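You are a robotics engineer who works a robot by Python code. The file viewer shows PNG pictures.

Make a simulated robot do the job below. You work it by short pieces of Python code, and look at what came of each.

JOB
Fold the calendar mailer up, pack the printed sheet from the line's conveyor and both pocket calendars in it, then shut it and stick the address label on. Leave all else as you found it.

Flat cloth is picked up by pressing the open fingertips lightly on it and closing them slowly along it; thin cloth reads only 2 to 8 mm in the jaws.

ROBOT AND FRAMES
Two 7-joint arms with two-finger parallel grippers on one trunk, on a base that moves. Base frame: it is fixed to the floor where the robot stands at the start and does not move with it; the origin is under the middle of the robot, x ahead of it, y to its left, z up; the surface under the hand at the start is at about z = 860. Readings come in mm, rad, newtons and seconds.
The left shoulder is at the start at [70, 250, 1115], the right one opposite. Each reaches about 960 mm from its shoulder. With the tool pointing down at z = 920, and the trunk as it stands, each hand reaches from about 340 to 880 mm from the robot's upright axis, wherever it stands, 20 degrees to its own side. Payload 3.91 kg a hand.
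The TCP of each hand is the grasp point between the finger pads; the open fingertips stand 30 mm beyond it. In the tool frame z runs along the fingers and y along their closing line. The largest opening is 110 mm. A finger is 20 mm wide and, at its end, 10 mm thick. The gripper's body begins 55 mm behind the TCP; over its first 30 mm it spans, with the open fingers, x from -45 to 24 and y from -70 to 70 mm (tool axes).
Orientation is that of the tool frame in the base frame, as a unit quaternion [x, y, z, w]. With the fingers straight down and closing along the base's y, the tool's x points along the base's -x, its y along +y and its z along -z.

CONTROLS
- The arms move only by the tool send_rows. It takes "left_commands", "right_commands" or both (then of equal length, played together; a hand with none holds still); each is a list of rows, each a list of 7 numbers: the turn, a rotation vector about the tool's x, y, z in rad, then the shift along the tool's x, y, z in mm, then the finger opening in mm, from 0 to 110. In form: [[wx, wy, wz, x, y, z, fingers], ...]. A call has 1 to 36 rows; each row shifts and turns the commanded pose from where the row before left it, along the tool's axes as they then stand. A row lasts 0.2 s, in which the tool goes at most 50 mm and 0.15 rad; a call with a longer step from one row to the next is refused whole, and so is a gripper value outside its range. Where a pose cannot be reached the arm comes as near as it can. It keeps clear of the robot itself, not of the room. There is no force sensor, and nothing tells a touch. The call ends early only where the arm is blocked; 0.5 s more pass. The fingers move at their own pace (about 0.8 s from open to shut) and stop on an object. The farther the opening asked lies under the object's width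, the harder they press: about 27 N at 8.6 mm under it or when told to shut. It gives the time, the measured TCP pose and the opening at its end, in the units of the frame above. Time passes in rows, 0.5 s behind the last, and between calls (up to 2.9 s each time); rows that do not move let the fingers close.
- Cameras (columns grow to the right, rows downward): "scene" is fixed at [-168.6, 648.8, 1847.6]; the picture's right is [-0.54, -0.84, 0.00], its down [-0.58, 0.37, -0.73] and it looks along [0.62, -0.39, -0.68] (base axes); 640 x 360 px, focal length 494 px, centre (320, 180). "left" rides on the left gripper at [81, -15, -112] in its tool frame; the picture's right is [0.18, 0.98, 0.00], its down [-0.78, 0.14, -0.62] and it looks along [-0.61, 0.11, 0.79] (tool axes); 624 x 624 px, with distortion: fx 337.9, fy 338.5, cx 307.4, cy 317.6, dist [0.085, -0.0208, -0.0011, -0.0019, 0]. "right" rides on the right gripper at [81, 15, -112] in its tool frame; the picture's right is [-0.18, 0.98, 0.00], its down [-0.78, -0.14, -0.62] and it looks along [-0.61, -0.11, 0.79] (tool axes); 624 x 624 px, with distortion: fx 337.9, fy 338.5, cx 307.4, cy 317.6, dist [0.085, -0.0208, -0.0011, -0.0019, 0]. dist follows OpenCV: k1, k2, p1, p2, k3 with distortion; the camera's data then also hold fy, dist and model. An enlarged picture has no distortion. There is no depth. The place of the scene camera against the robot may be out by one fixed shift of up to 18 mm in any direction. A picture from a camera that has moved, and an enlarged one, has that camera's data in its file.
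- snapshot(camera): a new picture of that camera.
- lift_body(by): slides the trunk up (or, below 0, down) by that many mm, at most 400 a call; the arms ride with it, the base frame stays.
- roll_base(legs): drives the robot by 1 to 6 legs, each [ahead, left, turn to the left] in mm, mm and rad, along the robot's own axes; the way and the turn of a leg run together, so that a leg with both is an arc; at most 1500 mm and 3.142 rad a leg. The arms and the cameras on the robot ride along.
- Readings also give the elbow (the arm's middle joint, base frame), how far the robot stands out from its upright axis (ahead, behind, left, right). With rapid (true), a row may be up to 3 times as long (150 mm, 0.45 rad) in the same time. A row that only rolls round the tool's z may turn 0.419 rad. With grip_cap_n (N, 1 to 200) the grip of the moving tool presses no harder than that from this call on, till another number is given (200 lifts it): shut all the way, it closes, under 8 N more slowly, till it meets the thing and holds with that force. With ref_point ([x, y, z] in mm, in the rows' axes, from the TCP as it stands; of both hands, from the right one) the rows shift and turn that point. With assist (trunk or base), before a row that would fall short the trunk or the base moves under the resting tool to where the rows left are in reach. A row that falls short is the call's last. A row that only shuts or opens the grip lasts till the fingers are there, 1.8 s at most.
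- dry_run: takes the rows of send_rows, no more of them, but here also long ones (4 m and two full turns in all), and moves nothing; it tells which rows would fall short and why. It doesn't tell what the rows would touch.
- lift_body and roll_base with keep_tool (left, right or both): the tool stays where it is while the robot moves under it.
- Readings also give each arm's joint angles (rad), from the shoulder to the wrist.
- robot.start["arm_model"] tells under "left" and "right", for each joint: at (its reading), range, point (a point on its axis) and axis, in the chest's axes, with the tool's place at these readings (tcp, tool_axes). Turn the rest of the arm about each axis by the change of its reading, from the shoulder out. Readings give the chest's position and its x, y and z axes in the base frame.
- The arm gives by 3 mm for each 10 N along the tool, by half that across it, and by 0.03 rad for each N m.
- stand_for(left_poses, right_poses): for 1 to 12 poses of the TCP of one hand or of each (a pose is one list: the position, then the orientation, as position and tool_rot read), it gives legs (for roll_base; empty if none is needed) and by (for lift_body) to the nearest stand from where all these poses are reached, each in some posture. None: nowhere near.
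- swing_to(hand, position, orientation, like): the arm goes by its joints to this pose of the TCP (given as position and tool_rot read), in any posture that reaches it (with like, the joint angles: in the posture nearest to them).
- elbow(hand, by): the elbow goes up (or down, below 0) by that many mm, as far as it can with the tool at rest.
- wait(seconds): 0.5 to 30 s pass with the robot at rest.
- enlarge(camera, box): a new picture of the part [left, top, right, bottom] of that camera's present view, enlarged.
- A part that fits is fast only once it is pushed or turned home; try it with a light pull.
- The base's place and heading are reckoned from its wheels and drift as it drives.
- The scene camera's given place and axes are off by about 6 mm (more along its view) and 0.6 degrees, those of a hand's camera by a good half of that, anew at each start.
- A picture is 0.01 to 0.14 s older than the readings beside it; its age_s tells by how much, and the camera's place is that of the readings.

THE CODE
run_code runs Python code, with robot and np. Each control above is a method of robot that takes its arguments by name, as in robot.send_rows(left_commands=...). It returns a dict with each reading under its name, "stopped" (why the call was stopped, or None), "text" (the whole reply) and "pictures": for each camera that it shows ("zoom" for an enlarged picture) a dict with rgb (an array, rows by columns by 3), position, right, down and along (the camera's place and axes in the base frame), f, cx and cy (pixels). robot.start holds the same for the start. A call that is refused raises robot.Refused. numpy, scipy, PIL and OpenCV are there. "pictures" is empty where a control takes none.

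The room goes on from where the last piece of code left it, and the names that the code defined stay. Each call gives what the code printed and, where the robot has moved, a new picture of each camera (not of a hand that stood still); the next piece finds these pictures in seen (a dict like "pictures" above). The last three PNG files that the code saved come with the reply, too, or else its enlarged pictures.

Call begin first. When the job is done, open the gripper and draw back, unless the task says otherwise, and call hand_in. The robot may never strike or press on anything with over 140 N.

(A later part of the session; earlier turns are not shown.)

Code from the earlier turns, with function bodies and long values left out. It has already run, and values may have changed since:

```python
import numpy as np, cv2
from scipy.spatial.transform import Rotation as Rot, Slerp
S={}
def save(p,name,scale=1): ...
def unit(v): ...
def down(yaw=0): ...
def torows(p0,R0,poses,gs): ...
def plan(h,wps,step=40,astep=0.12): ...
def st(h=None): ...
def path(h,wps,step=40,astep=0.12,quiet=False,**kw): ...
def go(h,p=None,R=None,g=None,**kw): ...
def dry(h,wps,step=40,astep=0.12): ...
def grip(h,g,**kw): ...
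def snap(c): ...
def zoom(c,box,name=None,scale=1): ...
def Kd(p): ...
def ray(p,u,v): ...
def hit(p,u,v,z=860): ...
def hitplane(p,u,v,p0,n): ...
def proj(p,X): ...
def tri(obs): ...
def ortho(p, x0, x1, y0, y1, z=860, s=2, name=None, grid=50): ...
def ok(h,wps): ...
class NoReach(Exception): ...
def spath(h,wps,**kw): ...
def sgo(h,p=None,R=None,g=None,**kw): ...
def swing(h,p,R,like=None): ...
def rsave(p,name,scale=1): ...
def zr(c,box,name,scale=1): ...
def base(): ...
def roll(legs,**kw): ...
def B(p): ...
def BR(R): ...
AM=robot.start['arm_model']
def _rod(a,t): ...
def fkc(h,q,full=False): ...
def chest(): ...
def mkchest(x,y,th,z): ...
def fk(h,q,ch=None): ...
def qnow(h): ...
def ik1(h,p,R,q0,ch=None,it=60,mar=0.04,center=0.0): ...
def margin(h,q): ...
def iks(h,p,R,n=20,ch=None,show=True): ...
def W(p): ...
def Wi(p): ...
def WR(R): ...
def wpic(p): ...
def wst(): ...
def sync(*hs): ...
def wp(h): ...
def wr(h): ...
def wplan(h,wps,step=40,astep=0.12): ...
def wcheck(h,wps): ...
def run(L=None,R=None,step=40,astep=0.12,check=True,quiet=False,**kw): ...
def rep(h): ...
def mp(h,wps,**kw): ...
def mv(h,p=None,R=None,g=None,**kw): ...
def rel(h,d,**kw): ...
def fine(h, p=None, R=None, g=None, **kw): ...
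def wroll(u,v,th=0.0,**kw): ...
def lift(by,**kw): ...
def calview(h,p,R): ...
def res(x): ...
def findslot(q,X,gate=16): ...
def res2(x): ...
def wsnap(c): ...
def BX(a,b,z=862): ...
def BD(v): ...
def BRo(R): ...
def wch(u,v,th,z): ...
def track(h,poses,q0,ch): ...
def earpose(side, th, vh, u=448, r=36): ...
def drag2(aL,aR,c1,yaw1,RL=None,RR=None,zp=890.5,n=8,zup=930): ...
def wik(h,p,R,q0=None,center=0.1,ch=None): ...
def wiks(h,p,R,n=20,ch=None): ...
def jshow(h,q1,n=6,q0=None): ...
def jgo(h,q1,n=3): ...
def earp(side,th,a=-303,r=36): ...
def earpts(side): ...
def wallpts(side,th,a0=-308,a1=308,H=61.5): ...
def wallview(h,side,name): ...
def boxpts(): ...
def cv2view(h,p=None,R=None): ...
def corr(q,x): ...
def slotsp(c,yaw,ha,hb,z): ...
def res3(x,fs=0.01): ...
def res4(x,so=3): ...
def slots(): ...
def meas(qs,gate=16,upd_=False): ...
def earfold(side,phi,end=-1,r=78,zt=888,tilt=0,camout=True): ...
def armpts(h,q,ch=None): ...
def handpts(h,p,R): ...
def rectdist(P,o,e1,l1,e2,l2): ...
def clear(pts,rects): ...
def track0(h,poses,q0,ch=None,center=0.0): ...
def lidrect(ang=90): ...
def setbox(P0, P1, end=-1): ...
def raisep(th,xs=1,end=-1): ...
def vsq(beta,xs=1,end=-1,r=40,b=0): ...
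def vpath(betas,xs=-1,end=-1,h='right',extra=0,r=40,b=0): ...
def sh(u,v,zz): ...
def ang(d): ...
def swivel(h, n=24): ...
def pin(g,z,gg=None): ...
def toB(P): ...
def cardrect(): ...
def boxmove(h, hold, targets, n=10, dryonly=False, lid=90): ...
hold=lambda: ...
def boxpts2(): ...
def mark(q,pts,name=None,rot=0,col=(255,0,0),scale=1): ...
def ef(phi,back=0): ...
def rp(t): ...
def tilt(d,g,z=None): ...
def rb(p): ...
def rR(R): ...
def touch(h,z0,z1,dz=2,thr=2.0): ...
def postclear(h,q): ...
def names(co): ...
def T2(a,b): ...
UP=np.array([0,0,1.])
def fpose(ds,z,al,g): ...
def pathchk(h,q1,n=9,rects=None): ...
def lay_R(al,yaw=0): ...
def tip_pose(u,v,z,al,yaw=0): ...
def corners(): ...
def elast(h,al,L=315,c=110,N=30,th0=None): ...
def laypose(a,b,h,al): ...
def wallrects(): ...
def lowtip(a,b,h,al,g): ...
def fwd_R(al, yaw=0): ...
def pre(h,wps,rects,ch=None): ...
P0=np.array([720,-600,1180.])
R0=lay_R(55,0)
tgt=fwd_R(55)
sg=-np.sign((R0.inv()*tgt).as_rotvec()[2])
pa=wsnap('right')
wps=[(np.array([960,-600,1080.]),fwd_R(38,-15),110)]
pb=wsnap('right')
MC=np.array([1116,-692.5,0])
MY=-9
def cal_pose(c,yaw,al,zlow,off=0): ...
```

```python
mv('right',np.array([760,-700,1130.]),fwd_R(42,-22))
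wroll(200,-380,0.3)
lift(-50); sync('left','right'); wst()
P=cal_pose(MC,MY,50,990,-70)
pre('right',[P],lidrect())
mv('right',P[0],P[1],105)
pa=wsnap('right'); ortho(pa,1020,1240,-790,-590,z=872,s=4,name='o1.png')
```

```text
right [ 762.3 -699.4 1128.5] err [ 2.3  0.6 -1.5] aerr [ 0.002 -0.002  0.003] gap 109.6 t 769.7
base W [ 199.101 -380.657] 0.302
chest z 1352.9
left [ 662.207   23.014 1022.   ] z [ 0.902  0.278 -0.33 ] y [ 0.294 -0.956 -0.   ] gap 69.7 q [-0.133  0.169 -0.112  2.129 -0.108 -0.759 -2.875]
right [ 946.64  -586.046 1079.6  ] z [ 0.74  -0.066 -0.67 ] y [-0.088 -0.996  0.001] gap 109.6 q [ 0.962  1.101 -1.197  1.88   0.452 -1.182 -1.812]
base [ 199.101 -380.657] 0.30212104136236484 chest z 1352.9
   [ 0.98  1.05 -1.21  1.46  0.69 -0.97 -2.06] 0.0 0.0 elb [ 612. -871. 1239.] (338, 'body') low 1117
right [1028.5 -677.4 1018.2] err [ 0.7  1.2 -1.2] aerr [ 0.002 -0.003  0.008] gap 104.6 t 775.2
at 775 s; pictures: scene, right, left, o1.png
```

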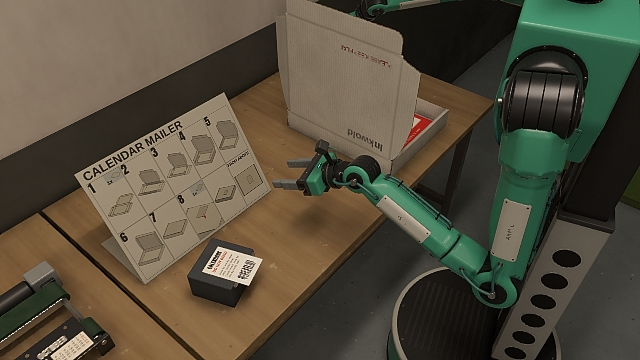

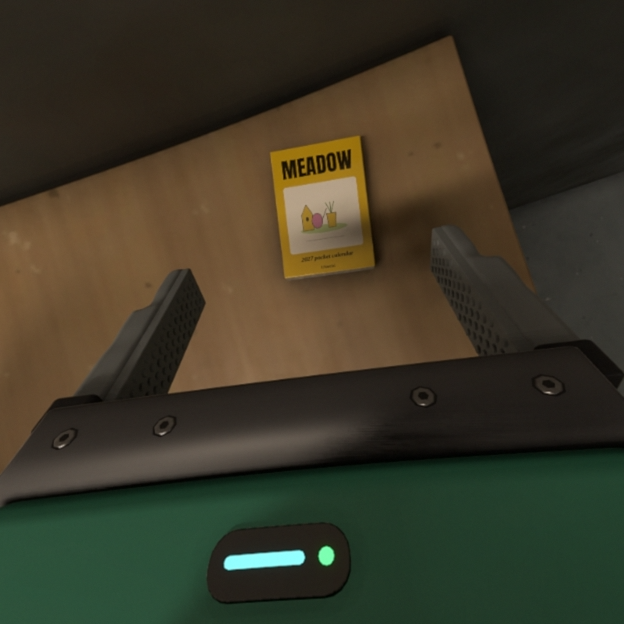

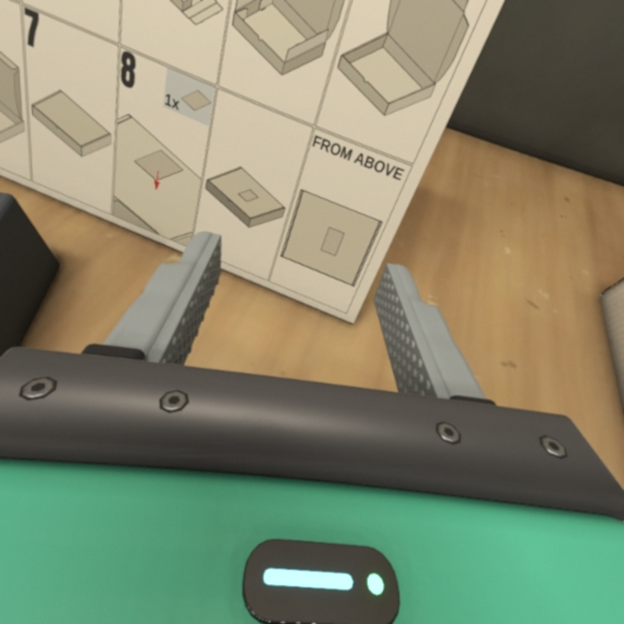

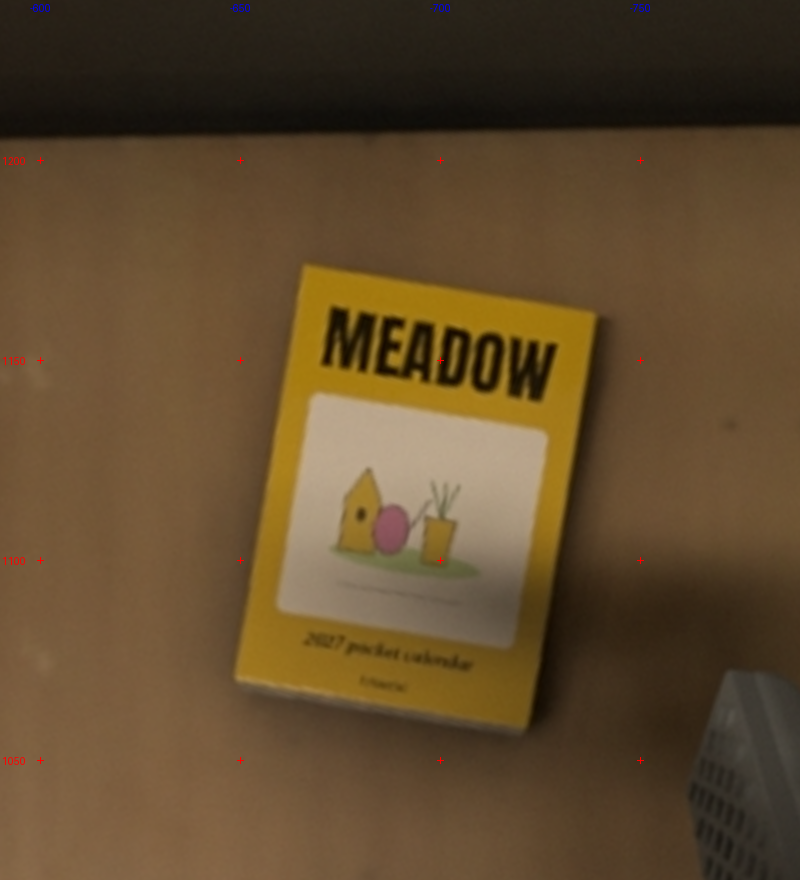

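```python
MC=np.array([1116,-694,0]); MY=-9.3; AL=58
wps=[cal_pose(MC,MY,AL,910,-5)+(105,),cal_pose(MC,MY,AL,875,0)+(105,)]
pre('right',wps,lidrect()+wallrects())
mp('right',wps,step=25)
P=cal_pose(MC,MY,AL,862.5,0)
fine('right',P[0],P[1],105)
pa=wsnap('right'); save(pa,'a.png')
mv('right',g=82); mv('right',g=62)
```

```text
[ 1.02  0.81 -1.23  0.93  0.93 -0.85 -2.4 ] 0.1 0.0 elb [ 660. -791. 1206.] (92, 'body') low 1054
   [ 1.    0.74 -1.23  0.8   0.94 -0.77 -2.45] 0.0 0.0 elb [ 665. -769. 1191.] (79, 'body') low 1019
right [1101.2 -693.5  905.3] err [ 0.9 -2.  -0.4] aerr [ 0.003 -0.001  0.006] gap 104.6 t 777.2
right [1101.2 -691.   892.9] err [ 0.9  0.4 -0.3] aerr [ 0.001 -0.001  0.005] gap 104.6 t 778.6
right [1101.1 -692.7  892.7] err [ 0.8 -1.2 -0.5] aerr [ 0.001 -0.001  0.005] gap 81.9 t 779.1
right [1101.8 -692.8  893.1] err [ 1.5 -1.4 -0.1] aerr [0.004 0.003 0.006] gap 73.1 t 779.7
at 780 s; pictures: scene, right, a.png
```

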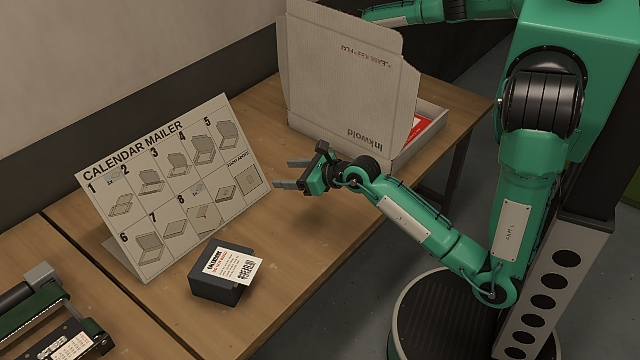

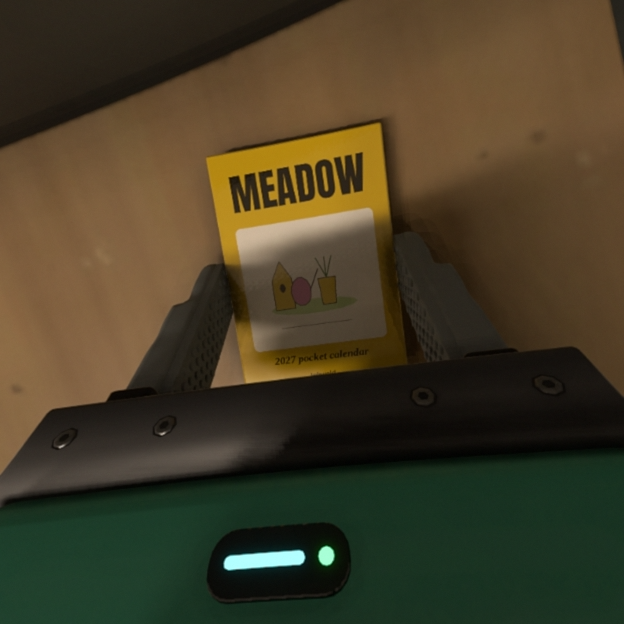

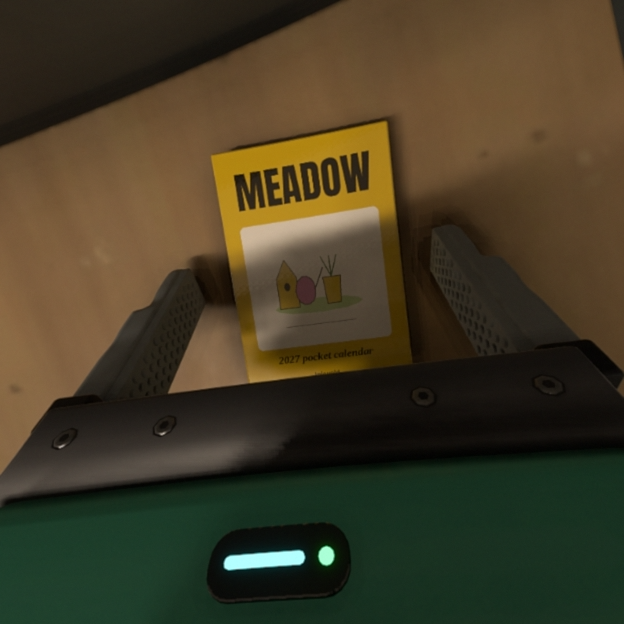

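```python
DC=BX(-85,45); DY=0
wps=[cal_pose(MC,MY,AL,900,-8)+(62,),cal_pose(MC,MY,AL,975,-40)+(62,),cal_pose(DC,DY,AL,975,0)+(62,),cal_pose(DC,DY,AL,900,0)+(62,)]
pre('right',wps,lidrect()+wallrects())
mp('right',wps[:1],step=10)
mp('right',wps[1:],step=25)
```

```text
[ 1.    0.8  -1.2   0.92  0.91 -0.84 -2.4 ] 0.0 0.0 elb [ 658. -790. 1200.] (85, 'body') low 1044
   [ 1.03  0.95 -1.19  1.23  0.89 -1.   -2.29] 0.2 0.001 elb [ 639. -839. 1233.] (118, 'body') low 1119
   [ 0.92  0.9  -1.29  2.01  0.56 -1.41 -1.72] 0.0 0.0 elb [ 631. -827. 1197.] (124, 'body') low 1119
   [ 0.82  0.86 -1.35  1.89  0.44 -1.29 -1.68] 0.1 0.0 elb [ 622. -817. 1169.] (65, 'body') low 1044
right [1093.  -689.8  930.5] err [ 0.6  0.4 -0.2] aerr [0.004 0.003 0.006] gap 73.1 t 781.0
right [ 826.4 -470.6  932.4] err [ 0.9 -0.6  1.7] aerr [ 0.003 -0.     0.005] gap 73.1 t 785.6
at 786 s; pictures: scene, right
```

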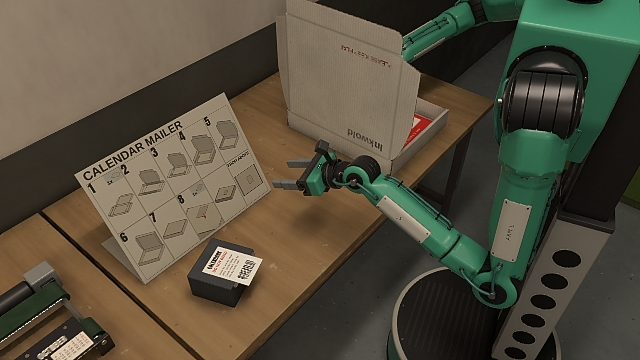

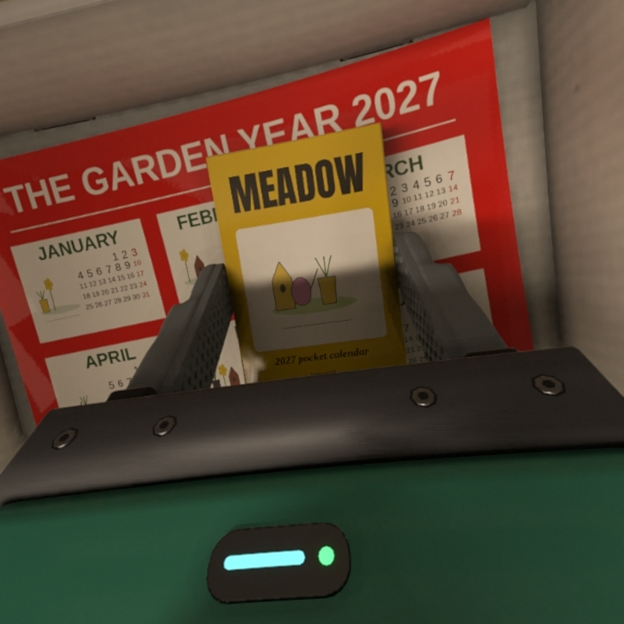

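```python
P=cal_pose(DC,DY,AL,876,0); mv('right',P[0],P[1],62,step=10)
P=cal_pose(DC,DY,AL,868.3,0); fine('right',P[0],P[1],62)
mv('right',g=92)
P=cal_pose(DC,DY,AL,930,-10); mv('right',P[0],P[1],100,step=15)
pa=wsnap('right'); save(pa,'a.png')
P=cal_pose(BX(-40,60),DY,50,1060,-10); mv('right',P[0],P[1],110,step=30)
pb=wsnap('right'); ortho(pb,700,980,-620,-240,z=865.5,s=2.5,name='o.png')
```

```text
right [ 826.8 -470.1  904.8] err [ 1.4 -0.1 -1.9] aerr [ 0.002 -0.     0.002] gap 73.1 t 786.7
right [ 824.9 -470.3  898.8] err [-0.6 -0.3 -0.2] aerr [-0.002 -0.003  0.001] gap 73.1 t 788.5
right [ 824.8 -470.3  898.6] err [-0.6 -0.3 -0.4] aerr [-0.002 -0.001  0.001] gap 92.3 t 789.1
right [ 814.2 -469.8  960.6] err [-1.2  0.2 -0.1] aerr [-0.002 -0.001  0.001] gap 100.3 t 790.6
right [ 766.1 -487.7 1089.6] err [-1.4 -1.4  0.2] aerr [-0.003  0.002  0.003] gap 110.1 t 792.1
at 792 s; pictures: scene, right, a.png, o.png
```

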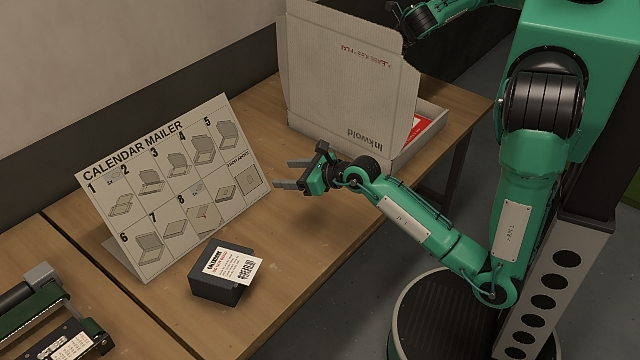

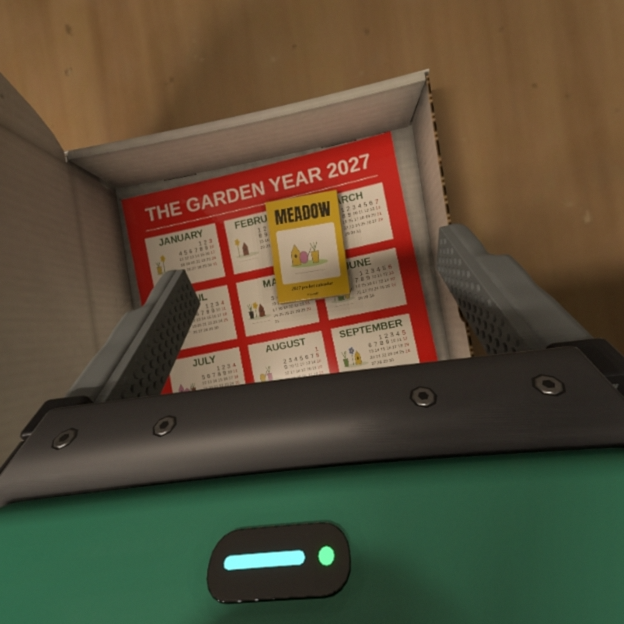

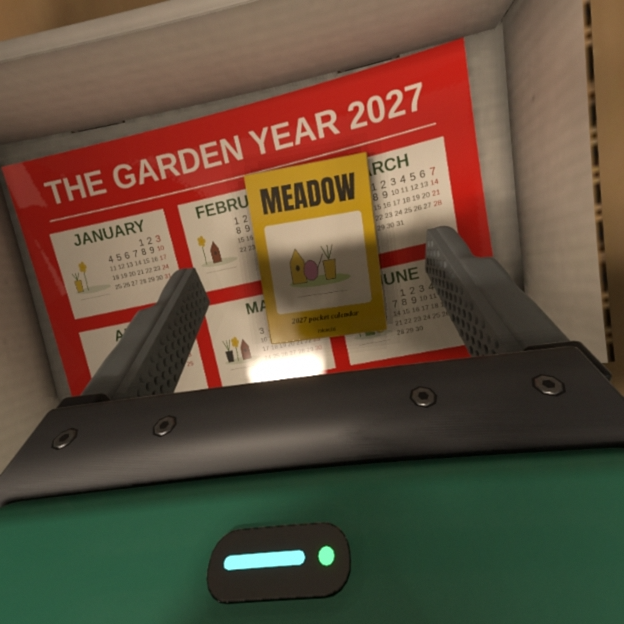

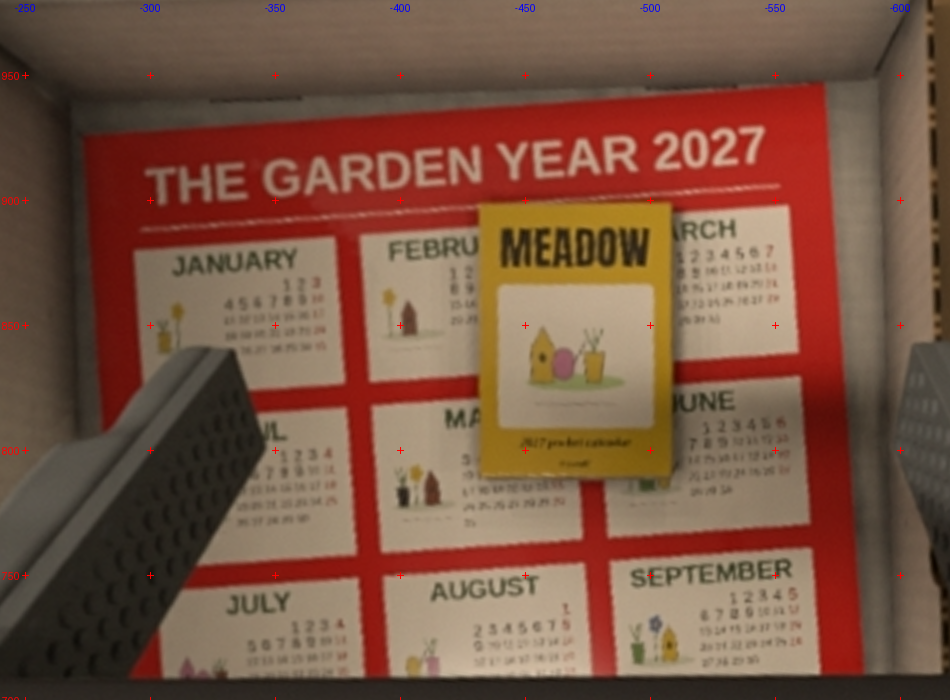

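```python
mv('right',np.array([740,-650,1150.]),fwd_R(35,0))
def cardrect():
    return [(np.array([792.,-8,860]),np.array([0,1.,0]),435,np.array([0.483,0,0.876]),335)]
wps=[(np.array([720,60,1200.]),fwd_R(30,15),110),(np.array([800,80,1290.]),fwd_R(45,10),110),(np.array([940,90,1290.]),fwd_R(50,10),110)]
pre('left',wps,lidrect()+cardrect())
mp('left',wps)
pa=wsnap('left')
```

```text
DRY: right hand would fall short: row 1 (row 1: joint 4 at its end (1 is at the shoulder); short by 53.0 mm and 0.087 rad; the last pose is in reach with the trunk moved by 50.0 mm; with assist the robot looks for a place from which the rows are in reach)
Traceback (most recent call last):
  File "code154", line 1, in <module>
    mv('right',np.array([740,-650,1150.]),fwd_R(35,0))
    ~~^^^^^^^^^^^^^^^^^^^^^^^^^^^^^^^^^^^^^^^^^^^^^^^^
NoReach
at 792 s; pictures: scene
```

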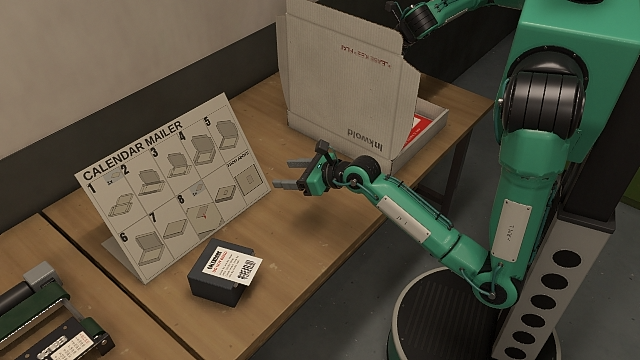

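```python
mv('right',np.array([850,-680,1100.]),fwd_R(30,0))
def cardrect():
    return [(np.array([792.,-8,860]),np.array([0,1.,0]),435,np.array([0.483,0,0.876]),335)]
wps=[(np.array([740,70,1150.]),fwd_R(25,15),110),(np.array([820,80,1280.]),fwd_R(35,10),110),(np.array([940,90,1290.]),fwd_R(50,10),110)]
pre('left',wps,lidrect()+cardrect())
mp('left',wps)
pa=wsnap('left')
```

```text
right [ 849.7 -681.2 1099.9] err [-0.3 -1.2 -0.1] aerr [-0.002  0.002  0.002] gap 110.1 t 794.1
   [ 0.31  0.28 -0.11  2.07  0.15 -1.2  -2.93] 0.1 0.0 elb [288.  21. 994.] (222, 'body') low 924
   [ 0.8   0.3  -0.19  1.81  0.36 -1.56 -2.96] 0.1 0.0 elb [ 433.   72. 1102.] (227, 'body') low 1032
   [ 1.18  0.25 -0.42  1.18  0.48 -1.53 -2.96] 0.0 0.0 elb [ 515.   73. 1225.] (168, 'body') low 1155
left [ 939.5   87.9 1290.4] err [-0.5 -2.1  0.4] aerr [ 0.001 -0.     0.002] gap 109.8 t 797.1
at 797 s; pictures: scene, right, left
```

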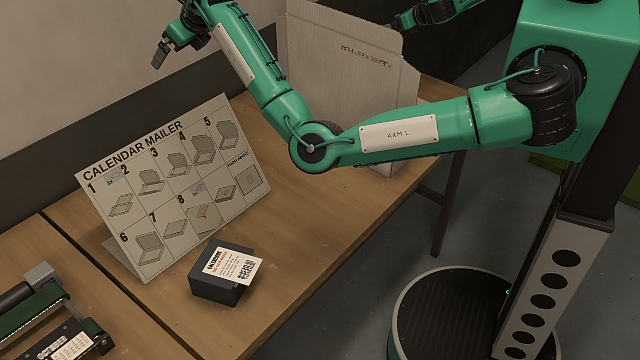

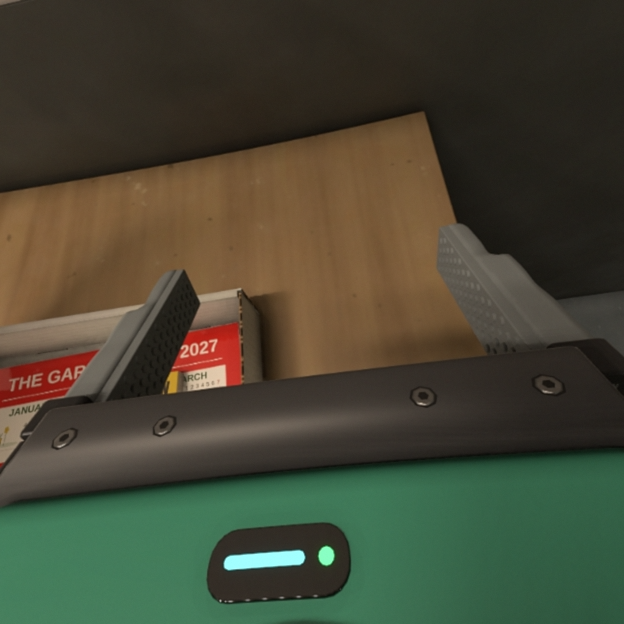

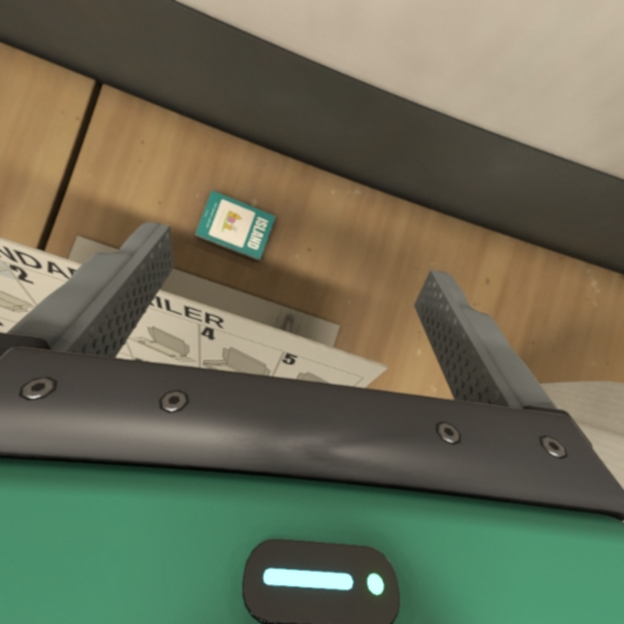

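```python
wps=[(np.array([990,-20,1270.]),fwd_R(52,35),110)]
pre('left',wps,lidrect()+cardrect())
mp('left',wps)
pb=wsnap('left')
ortho(pb,880,1240,-80,440,z=872,s=2,name='o.png')
```

```text
[ 1.3   0.02 -0.65  0.94  0.23 -1.58 -2.39] 0.0 0.0 elb [ 567.  -11. 1264.] (132, 'body') low 1194
left [ 989.7  -20.5 1268.1] err [-0.3 -0.5 -1.9] aerr [ 0.001 -0.    -0.004] gap 109.8 t 799.1
at 799 s; pictures: scene, left, o.png
```

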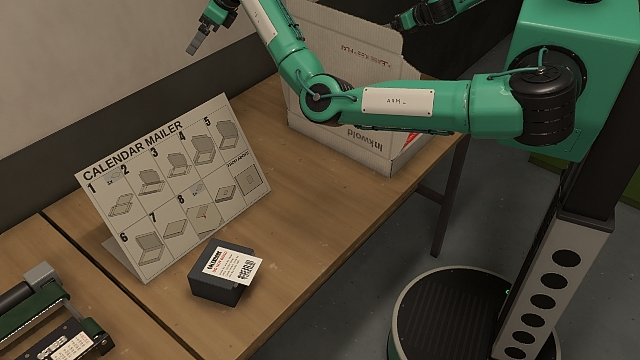

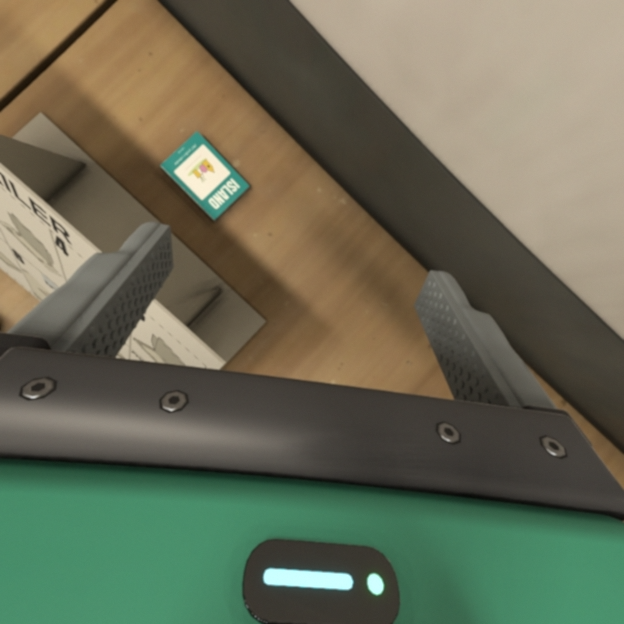

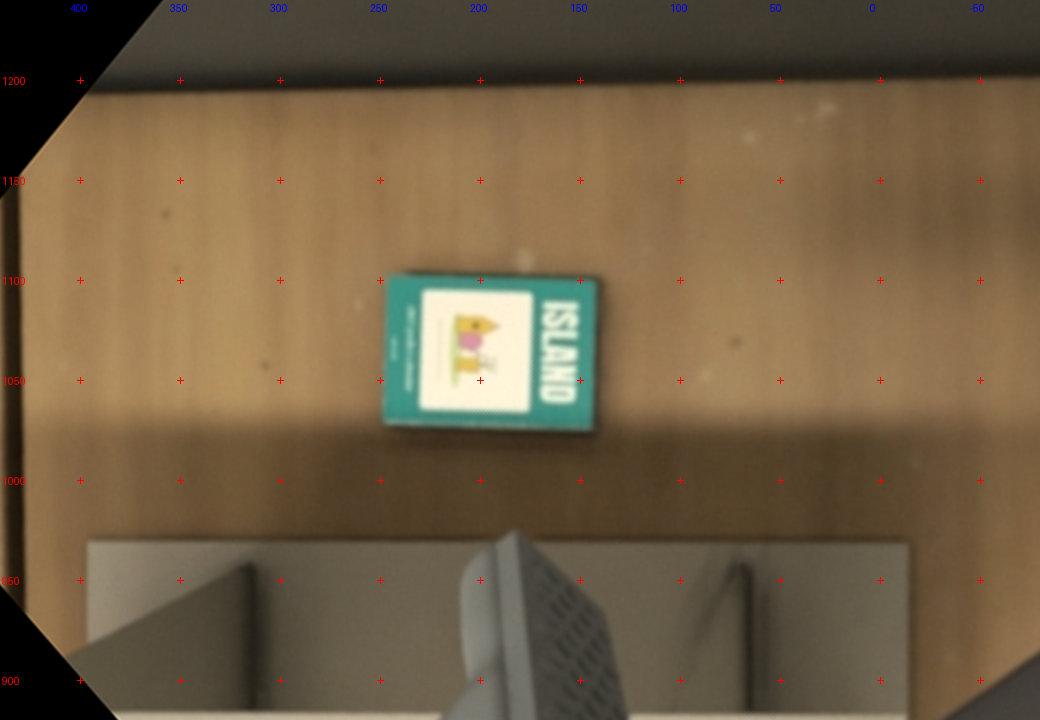

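```python
c=pb['position']; A=hit(pb,2,162,z=900); Bp=hit(pb,220,360,z=900)
n=np.cross(A-c,Bp-c); n/=np.linalg.norm(n)
for px in [(387,367),(200,302),(2,238)]: print(np.round(hitplane(pa,*px,c,n),0))
print(pa['position'].round(0),pb['position'].round(0))
ps=wpic(snap('scene'))
print(tri([(pa,387,367),(ps,224,93)]))
print('wall foot? table back',hit(pa,400,198,z=860).round(0))
# wall: colour boundary seen in both
A=hit(pb,295,3,z=1000); Bp=hit(pb,620,338,z=1000); n=np.cross(A-c,Bp-c); n/=np.linalg.norm(n)
print([np.round(hitplane(pa,*px,c,n),0) for px in [(180,2),(620,177)]])
print('lid far wing',np.round(hit(pa,545,384,z=1000),0))
```

```text
[ 927.  -12. 1126.]
[ 930.  158. 1126.]
[ 930.  317. 1110.]
[ 927.   99. 1419.] [ 978.  -12. 1398.]
(array([ 926.243,   -9.927, 1136.072]), [2.0, 2.0])
wall foot? table back [1206.  -45.  860.]
[array([1234.,  297., 1022.]), array([1215., -228., 1059.])]
lid far wing [ 970. -265. 1000.]
at 799 s; pictures: none, as the robot has not moved
```

```python
import time
def cardrect():
    return [(np.array([790.,-13,860]),np.array([0,1.,0]),412,np.array([138,0,272.])/305,308)]
WALL=[(np.array([1222.,-1500,0]),np.array([0,1.,0]),3000,UP,2500)]
IC=np.array([1065,195.,0]); IY=88.4
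def allclear(ap,rects):
    P=np.array([a[0] for a in ap]); r=np.array([a[1] for a in ap]); out=[]
    for o,e1,l1,e2,l2 in rects:
        d=P-o; s=np.clip(d@e1,0,l1); t=np.clip(d@e2,0,l2)
        out.append(np.linalg.norm(d-s[:,None]*e1-t[:,None]*e2,axis=1)-r)
    return np.concatenate(out)
def ipose(beta,flip,off=0,zlow=862.5):
    # beta: pitch below horizontal, tool heading along +v (beta>90: heading along -v)
    R=fwd_R(beta,IY); M=R.as_matrix(); f=np.array([np.cos(np.radians(IY)),np.sin(np.radians(IY)),0])
    tip=np.array([IC[0],IC[1],zlow+10*abs(np.cos(np.radians(beta)))])+f*off
    if flip: R=R*Rot.from_rotvec([0,0,np.pi])
    return tip-30*M[:,2],R
RECT=cardrect()+lidrect()+WALL
def search(h,flip,th0,seed,bu=203):
    rng=np.array(AM[h]['range']); rs=np.random.RandomState(seed)
    def f(x):
        q=x[:7]; ch=wch(bu,x[7]*300,x[8],x[9]*300); P,R=ipose(np.degrees(x[10]),flip)
        p,Rq,_=fk(h,q,ch); ap=armpts(h,q,ch)
        c=allclear(ap,RECT)
        return np.r_[(Wi(p)-P)*2,(WR(R).inv()*Rq).as_rotvec()*600,np.maximum(0,90-c)*0.3,np.maximum(0,0.75-q[3])*100]
    lo=np.r_[rng[:,0]+0.15,-600/300,-1.6,1100/300,0.6]; hi=np.r_[rng[:,1]-0.15,600/300,1.6,1490/300,2.5]
    x0=np.r_[np.array([1.3,0.5,-1.3,1.0,0.5,-1.2,0])+rs.randn(7)*[.4,.3,.8,.1,1,.3,1.5],rs.uniform(-200,300)/300,th0,1450/300,rs.uniform(1,1.8)]
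    x0=np.clip(x0,lo+1e-3,hi-1e-3)
    import scipy.optimize as so
    r=so.least_squares(f,x0,bounds=(lo,hi),max_nfev=60)
    x=r.x; ch=wch(bu,x[7]*300,x[8],x[9]*300); ap=armpts(h,x[:7],ch)
    return r.cost,np.abs(r.fun[:6]).max(),clear(ap,RECT),x,ap[6][0]
t0=time.time(); RES=[]
for h,th0 in [('left',-1.1),('right',1.1)]:
    for flip in (0,1):
        for seed in range(4):
            c,e,cl,x,el=search(h,flip,th0,seed); RES.append((c,h,flip,x))
            print(h,flip,round(c),round(e,1),cl,x[:7].round(2),'v',round(x[7]*300),'th',round(x[8],2),'z',round(x[9]*300),'beta',round(np.degrees(x[10])),el.round(0))
            if time.time()-t0>100: break
print(time.time()-t0)
```

```text
left 0 7 1.0 (84, 'body') [ 0.71  1.17 -0.55  1.15  1.84 -0.91 -0.82] v 600 th -1.17 z 1100 beta 143 [848. 668. 987.]
left 0 390 4.5 (35, 'fore') [ 0.99  1.48 -2.42  1.01  2.7  -0.55 -1.32] v 197 th -1.4 z 1432 beta 86 [ 864.  208. 1394.]
left 0 389 4.5 (35, 'fore') [ 0.99  1.48 -2.42  1.02  2.71 -0.55 -1.33] v 197 th -1.4 z 1431 beta 86 [ 864.  209. 1394.]
left 0 390 4.5 (35, 'fore') [ 1.    1.48 -2.42  1.02  2.69 -0.55 -1.31] v 198 th -1.4 z 1431 beta 86 [ 864.  211. 1394.]
left 1 7 1.0 (83, 'body') [ 0.68  1.17 -0.52  1.16  1.84 -0.91  2.32] v 600 th -1.17 z 1100 beta 143 [848. 668. 986.]
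left 1 392 4.5 (35, 'fore') [ 1.    1.48 -2.42  1.02  2.68 -0.55  1.84] v 198 th -1.4 z 1431 beta 86 [ 865.  210. 1394.]
left 1 406 4.6 (34, 'fore') [ 0.75  1.5  -2.42  0.99 -2.71 -0.59  1.13] v 207 th -1.47 z 1429 beta 98 [ 863.  189. 1391.]
left 1 2184 0.3 (-39, 'fore') [ 0.98  1.16 -1.51  0.75  0.79 -1.38  2.03] v -345 th -0.6 z 1260 beta 34 [ 732.   35. 1165.]
right 0 9044 28.9 (-43, 'fore') [ 1.25  1.   -1.25  0.75  2.08 -0.66  2.3 ] v -445 th 1.32 z 1100 beta 34 [ 843. -312. 1033.]
right 0 365 4.3 (37, 'fore') [ 0.98  1.49 -2.42  1.02  2.69 -0.55  1.89] v 201 th 1.41 z 1434 beta 95 [ 868.  191. 1396.]
right 0 392 4.5 (35, 'fore') [ 0.73  1.51 -2.42  1.   -2.71 -0.57  1.18] v 191 th 1.48 z 1433 beta 83 [ 866.  210. 1394.]
right 0 2187 1.6 (-37, 'fore') [-0.59  0.85  0.74  0.74  0.24 -1.4   1.96] v 569 th 1.29 z 1384 beta 141 [ 733.  353. 1163.]
right 1 366 4.3 (37, 'fore') [ 0.98  1.49 -2.42  1.02  2.69 -0.55 -1.25] v 201 th 1.41 z 1434 beta 95 [ 868.  191. 1396.]
right 1 365 4.3 (37, 'fore') [ 0.97  1.49 -2.42  1.02  2.71 -0.54 -1.27] v 201 th 1.41 z 1434 beta 95 [ 868.  192. 1396.]
right 1 364 4.3 (37, 'fore') [ 0.91  1.5  -2.4   1.01 -0.29  0.53  1.76] v 204 th 1.43 z 1435 beta 94 [ 867.  201. 1397.]
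right 1 7273 13.2 (-61, 'upper') [ 1.41  0.37  1.61  0.56 -0.5  -1.16 -1.44] v -456 th 1.32 z 1100 beta 34 [ 720. -147. 1040.]
16.156131505966187
at 799 s; pictures: none, as the robot has not moved
```

```python
def search2(h,flip,th0,seed,bu=205,RECT=RECT,vmax=350,b0=(0.5,1.3),v0=(-350,100)):
    rng=np.array(AM[h]['range']); rs=np.random.RandomState(seed)
    def f(x):
        q=x[:7]; ch=wch(bu,x[7]*300,x[8],x[9]*300); P,R=ipose(np.degrees(x[10]),flip,x[11]*100)
        p,Rq,_=fk(h,q,ch); ap=armpts(h,q,ch)
        c=allclear(ap,RECT)
        tb=np.array([a[0][2]-a[1]-860 for a in ap])
        return np.r_[(Wi(p)-P)*4,(WR(R).inv()*Rq).as_rotvec()*1200,np.maximum(0,90-c)*0.3,np.maximum(0,0.6-q[3])*100,np.maximum(0,15-tb)]
    lo=np.r_[rng[:,0]+0.15,-600/300,-1.6,1000/300,0.4,-0.33]; hi=np.r_[rng[:,1]-0.15,vmax/300,1.6,1440/300,2.5,0.33]
    x0=np.r_[np.array([1.3,0.5,-1.3,1.0,0.5,-1.2,0])+rs.randn(7)*[.4,.3,.8,.1,1,.3,1.5],rs.uniform(*v0)/300,th0,1350/300,rs.uniform(*b0),-0.2]
    x0=np.clip(x0,lo+1e-3,hi-1e-3)
    import scipy.optimize as so
    r=so.least_squares(f,x0,bounds=(lo,hi),max_nfev=80)
    x=r.x; ch=wch(bu,x[7]*300,x[8],x[9]*300); ap=armpts(h,x[:7],ch)
    return r.cost,np.abs(r.fun[:6]).max(),clear(ap,RECT),x,ap[6][0]
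RES2=[]
for h,th0 in [('left',-1.0),('right',1.2)]:
    for seed in range(8):
        c,e,cl,x,el=search2(h,0,th0,seed); RES2.append((c,h,x))
        print(h,round(c),round(e,1),cl,x[:7].round(2),'v',round(x[7]*300),'th',round(x[8],2),'z',round(x[9]*300),'beta',round(np.degrees(x[10])),'off',round(x[11]*100),el.round(0))
```

```text
left 16 0.5 (81, 'fore') [ 0.92  1.31 -0.7   1.33  1.99 -1.18 -0.87] v 350 th -0.86 z 1000 beta 139 off 33 [800. 638. 945.]
left 2178 0.1 (-37, 'fore') [ 1.36  0.84 -2.12  0.6   1.06 -1.33 -1.13] v -367 th -0.39 z 1224 beta 32 off -11 [ 729.   -2. 1156.]
left 386 2.2 (35, 'fore') [ 0.99  1.48 -2.42  1.02  2.71 -0.53 -1.33] v 214 th -1.4 z 1432 beta 86 off 17 [ 866.  226. 1394.]
left 390 2.2 (34, 'fore') [ 1.    1.48 -2.42  1.03  2.68 -0.54 -1.3 ] v 192 th -1.4 z 1431 beta 86 off -4 [ 866.  206. 1395.]
left 2178 0.1 (-37, 'fore') [ 0.57  1.05 -0.85  0.6   0.45 -1.36 -1.15] v -323 th -0.67 z 1325 beta 33 off 8 [ 730.   20. 1157.]
left 1306 6.1 (-3, 'fore') [ 1.26  0.34  2.41  0.76 -1.73 -0.94 -2.05] v 127 th -0.76 z 1440 beta 100 off -33 [ 787.  125. 1315.]
left 385 2.3 (35, 'fore') [ 0.92  1.49 -2.42  1.02 -0.22  0.52  1.65] v 192 th -1.42 z 1433 beta 88 off 0 [ 866.  195. 1396.]
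left 391 2.2 (34, 'fore') [ 1.    1.48 -2.42  1.02  2.66 -0.54 -1.28] v 194 th -1.4 z 1433 beta 85 off -2 [ 866.  207. 1394.]
right 5627 7.5 (-49, 'fore') [ 1.18  1.08 -0.96  0.89  2.02 -0.68  2.3 ] v -452 th 1.32 z 1000 beta 23 off -33 [ 856. -353.  933.]
right 363 2.2 (36, 'fore') [ 0.97  1.49 -2.42  1.03  2.68 -0.54  1.9 ] v 205 th 1.41 z 1434 beta 95 off 5 [ 870.  197. 1396.]
right 771 2.3 (19, 'fore') [ 1.2   1.5  -2.42  1.11 -2.13 -0.9   0.62] v -82 th 1.35 z 1307 beta 27 off -33 [ 870. -123. 1278.]
right 5628 7.5 (-49, 'fore') [ 1.18  1.08 -0.96  0.89 -1.12  0.68 -0.84] v -452 th 1.32 z 1000 beta 23 off -33 [ 856. -353.  933.]
right 361 2.2 (36, 'fore') [ 0.92  1.5  -2.42  1.03 -0.3   0.52 -1.36] v 210 th 1.43 z 1434 beta 94 off 8 [ 869.  210. 1397.]
right 5628 7.5 (-49, 'fore') [ 1.18  1.08 -0.96  0.89 -1.12  0.68 -0.84] v -452 th 1.32 z 1000 beta 23 off -33 [ 856. -353.  933.]
right 773 2.3 (19, 'fore') [ 1.08  1.52 -2.28  1.11 -2.14 -0.9   0.63] v -84 th 1.37 z 1306 beta 27 off -33 [ 869. -123. 1277.]
right 5628 7.5 (-49, 'fore') [ 1.18  1.08 -0.96  0.89 -1.12  0.68 -0.84] v -452 th 1.32 z 1000 beta 23 off -33 [ 856. -353.  933.]
at 799 s; pictures: none, as the robot has not moved
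```

```python
wps=[(np.array([800,230,1330.]),fwd_R(42,60),110)]
pre('left',wps,lidrect()+cardrect())
mp('left',wps)
pa=wsnap('left')
```

```text
[ 1.14  0.54 -0.53  1.49  0.17 -1.85 -2.27] 0.0 0.0 elb [ 444.  160. 1226.] (231, 'body') low 1156
left [ 801.9  232.5 1327.3] err [ 1.9  2.5 -2.7] aerr [-0.005  0.001 -0.006] gap 109.8 t 801.9
at 802 s; pictures: scene, left
```

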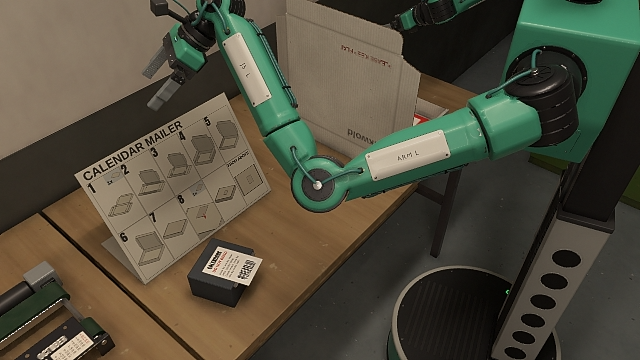

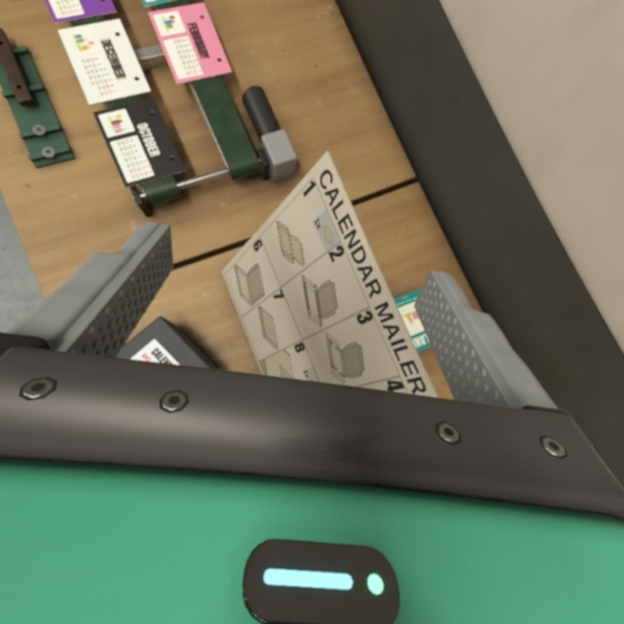

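```python
for px in [(262,160),(297,160),(140,195),(235,172),(255,90)]: print(px,[hit(pa,*px,z=z).round(0) for z in (900,960)])
ps=wpic(snap('scene'))
print(tri([(pa,283,132),(ps,45,262)]),tri([(pa,329,151),(ps,75,173)]),tri([(pa,222,271),(ps,146,284)]))
MACH=[(np.array([640.,470,985]),np.array([1.,0,0]),380,np.array([0,1.,0]),900)]
RES3=[]
for h,th0 in [('left',-1.0),('left',-0.5)]:
    for seed in range(5):
        c,e,cl,x,el=search2(h,1,th0,seed,RECT=RECT+MACH,vmax=700,b0=(2.0,2.4),v0=(250,600)); RES3.append((c,h,x))
        print(h,round(c),round(e,1),cl,x[:7].round(2),'v',round(x[7]*300),'th',round(x[8],2),'z',round(x[9]*300),'beta',round(np.degrees(x[10])),'off',round(x[11]*100),el.round(0))
```

```text
(262, 160) [array([918., 554., 900.]), array([903., 518., 960.])]
(297, 160) [array([977., 536., 900.]), array([955., 502., 960.])]
(140, 195) [array([710., 554., 900.]), array([717., 518., 960.])]
(235, 172) [array([866., 548., 900.]), array([857., 512., 960.])]
(255, 90) [array([956., 678., 900.]), array([937., 628., 960.])]
(array([944.084, 540.062, 968.543]), [5.9, 5.9]) (array([ 929.822,  400.809, 1140.009]), [4.7, 4.7]) (array([784.985, 403.678, 876.926]), [2.6, 2.6])
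left 398 1.5 (47, 'fore') [ 1.67  1.36 -2.16  1.11  2.4  -0.67  2.18] v 636 th -1.31 z 1191 beta 127 off 33 [ 871.  636. 1192.]
left 386 2.2 (35, 'fore') [ 0.99  1.48 -2.42  1.02  2.71 -0.54  1.82] v 221 th -1.4 z 1432 beta 86 off 24 [ 866.  233. 1394.]
left 402 2.3 (34, 'fore') [ 0.76  1.5  -2.42  1.   -2.71 -0.58  1.13] v 224 th -1.47 z 1429 beta 98 off 15 [ 865.  206. 1391.]
left 390 2.5 (34, 'fore') [ 1.    1.49 -2.42  1.03  2.67 -0.54  1.85] v 199 th -1.4 z 1431 beta 86 off 5 [ 866.  214. 1395.]
left 398 1.5 (47, 'fore') [ 1.67  1.36 -2.16  1.11 -0.74  0.67 -0.96] v 636 th -1.31 z 1191 beta 127 off 33 [ 871.  636. 1192.]
left 398 1.5 (47, 'fore') [ 1.67  1.36 -2.16  1.11  2.4  -0.67  2.18] v 636 th -1.31 z 1191 beta 127 off 33 [ 871.  636. 1192.]
left 386 2.3 (35, 'fore') [ 0.99  1.49 -2.42  1.02  2.71 -0.53  1.82] v 217 th -1.41 z 1431 beta 86 off 21 [ 866.  227. 1395.]
left 400 2.3 (34, 'fore') [ 0.75  1.5  -2.41  0.99 -2.71 -0.58  1.13] v 240 th -1.47 z 1429 beta 98 off 33 [ 865.  223. 1390.]
left 389 2.3 (34, 'fore') [ 1.    1.48 -2.42  1.03  2.68 -0.54  1.85] v 211 th -1.4 z 1431 beta 86 off 13 [ 866.  223. 1394.]
left 398 1.5 (47, 'fore') [ 1.67  1.36 -2.16  1.11 -0.74  0.67 -0.96] v 636 th -1.31 z 1191 beta 127 off 33 [ 871.  636. 1192.]
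at 802 s; pictures: none, as the robot has not moved
```

```python
lift(143); sync('left','right')
wroll(-30,-381,0.3); wst()
wroll(-30,-20,0.0,keep_tool='left'); sync('left','right'); wst()
print(Wi(S['left_elbow']),Wi(S['right_elbow']),S['trunk travel left (down, up)'])
```

```text
chest z 1495.6
base W [ -36.342 -380.61 ] 0.297
left [ 565.468  231.348 1470.2  ] z [ 0.373  0.64  -0.672] y [ 0.865 -0.502  0.001] gap 109.8 q [ 1.134  0.531 -0.506  1.501  0.155 -1.857 -2.292]
right [ 613.954 -682.306 1243.7  ] z [ 0.864  0.    -0.504] y [ 0.003 -1.     0.005] gap 110.1 q [ 0.838  1.517 -1.304  2.206  0.087 -0.946 -1.506]
base [ -36.342 -380.61 ] 0.29712104136236483 chest z 1494.6
base W [ -34.403 -301.593] 0.3
left [ 565.274  231.726 1470.5  ] z [ 0.371  0.642 -0.671] y [ 0.866 -0.499  0.001] gap 109.8 q [ 1.133  0.449 -0.567  1.613  0.115 -2.    -2.204]
right [ 617.787 -599.697 1243.4  ] z [ 0.865  0.004 -0.502] y [ 0.006 -1.     0.003] gap 110.1 q [ 0.838  1.518 -1.304  2.208  0.086 -0.946 -1.504]
base [ -34.403 -301.593] 0.30012104136236484 chest z 1494.9
[ 230.635  214.792 1356.3  ] [ 254.951 -890.174 1474.   ] [-931.0, 9.0]
at 809 s; pictures: scene, right, left
```

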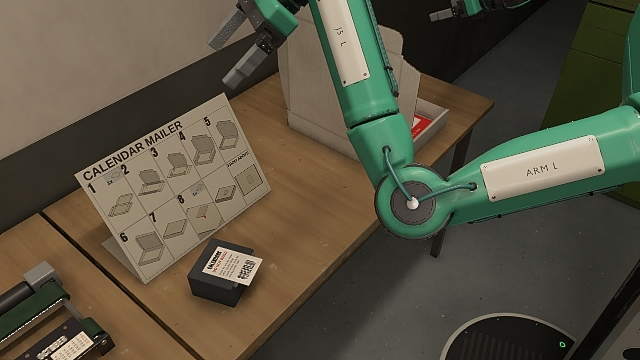

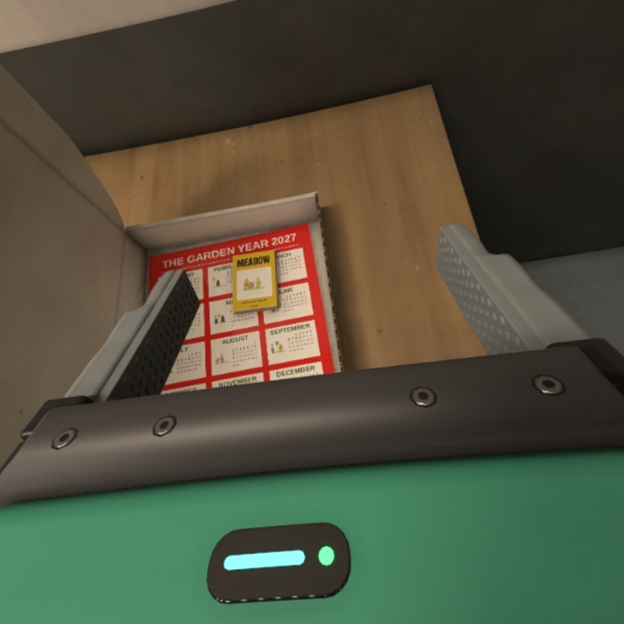

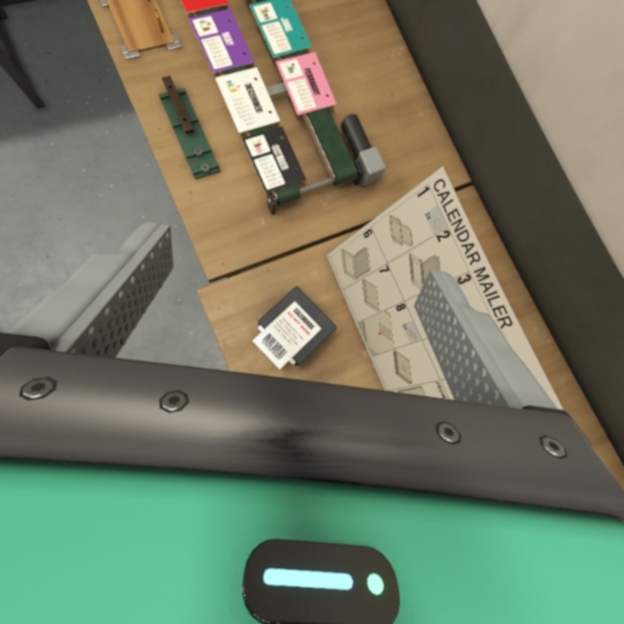

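```python
wroll(-60,-60,0.0); sync('left','right'); wst()
print(Wi(S['left_elbow']),Wi(S['right_elbow']))
wps=[(np.array([680,230,1330.]),fwd_R(65,75),110)]
pre('left',wps,RECT)
for th,bu,bv in [(-0.4,-30,0),(-0.8,0,60),(-1.1,0,120),(-1.4,-30,197)]:
    print(th); pre('left',wps,RECT,wch(bu,bv,th,1495))
```

```text
base W [-62.248 -53.269] 0.01
left [ 664.156  290.1   1469.7  ] z [ 0.538  0.507 -0.674] y [ 0.686 -0.727  0.002] gap 109.8 q [ 1.133  0.449 -0.567  1.611  0.115 -1.998 -2.204]
right [ 476.2   -522.318 1244.2  ] z [ 0.829 -0.245 -0.502] y [-0.281 -0.96   0.004] gap 110.1 q [ 0.838  1.517 -1.304  2.208  0.087 -0.948 -1.506]
base [-62.248 -53.269] 0.010121041362364858 chest z 1495.5
[ 341.972  366.55  1358.   ] [  48.492 -699.526 1469.8  ]
   [ 1.38  0.47 -1.2   1.22  0.89 -1.93 -1.27] 0.0 0.0 elb [ 365.  367. 1434.] (307, 'body') low 1364
-0.4
   [ 1.44  1.13 -1.4   1.75  1.19 -1.93 -0.89] 0.0 0.0 elb [ 447.  455. 1477.] (306, 'body') low 1407
-0.8
   [ 1.74  1.7  -1.71  2.07  1.29 -1.95 -0.72] 0.2 0.0 elb [ 498.  486. 1489.] (307, 'body') low 1419
-1.1
   [ 1.59  2.06 -1.57  2.16  1.3  -1.94 -0.69] 0.0 0.0 elb [ 507.  490. 1492.] (306, 'body') low 1422
-1.4
   [ 1.6   2.33 -1.56  2.08  1.28 -1.94 -0.74] 0.0 0.0 elb [ 491.  482. 1488.] (306, 'body') low 1418
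at 812 s; pictures: scene, right, left
```

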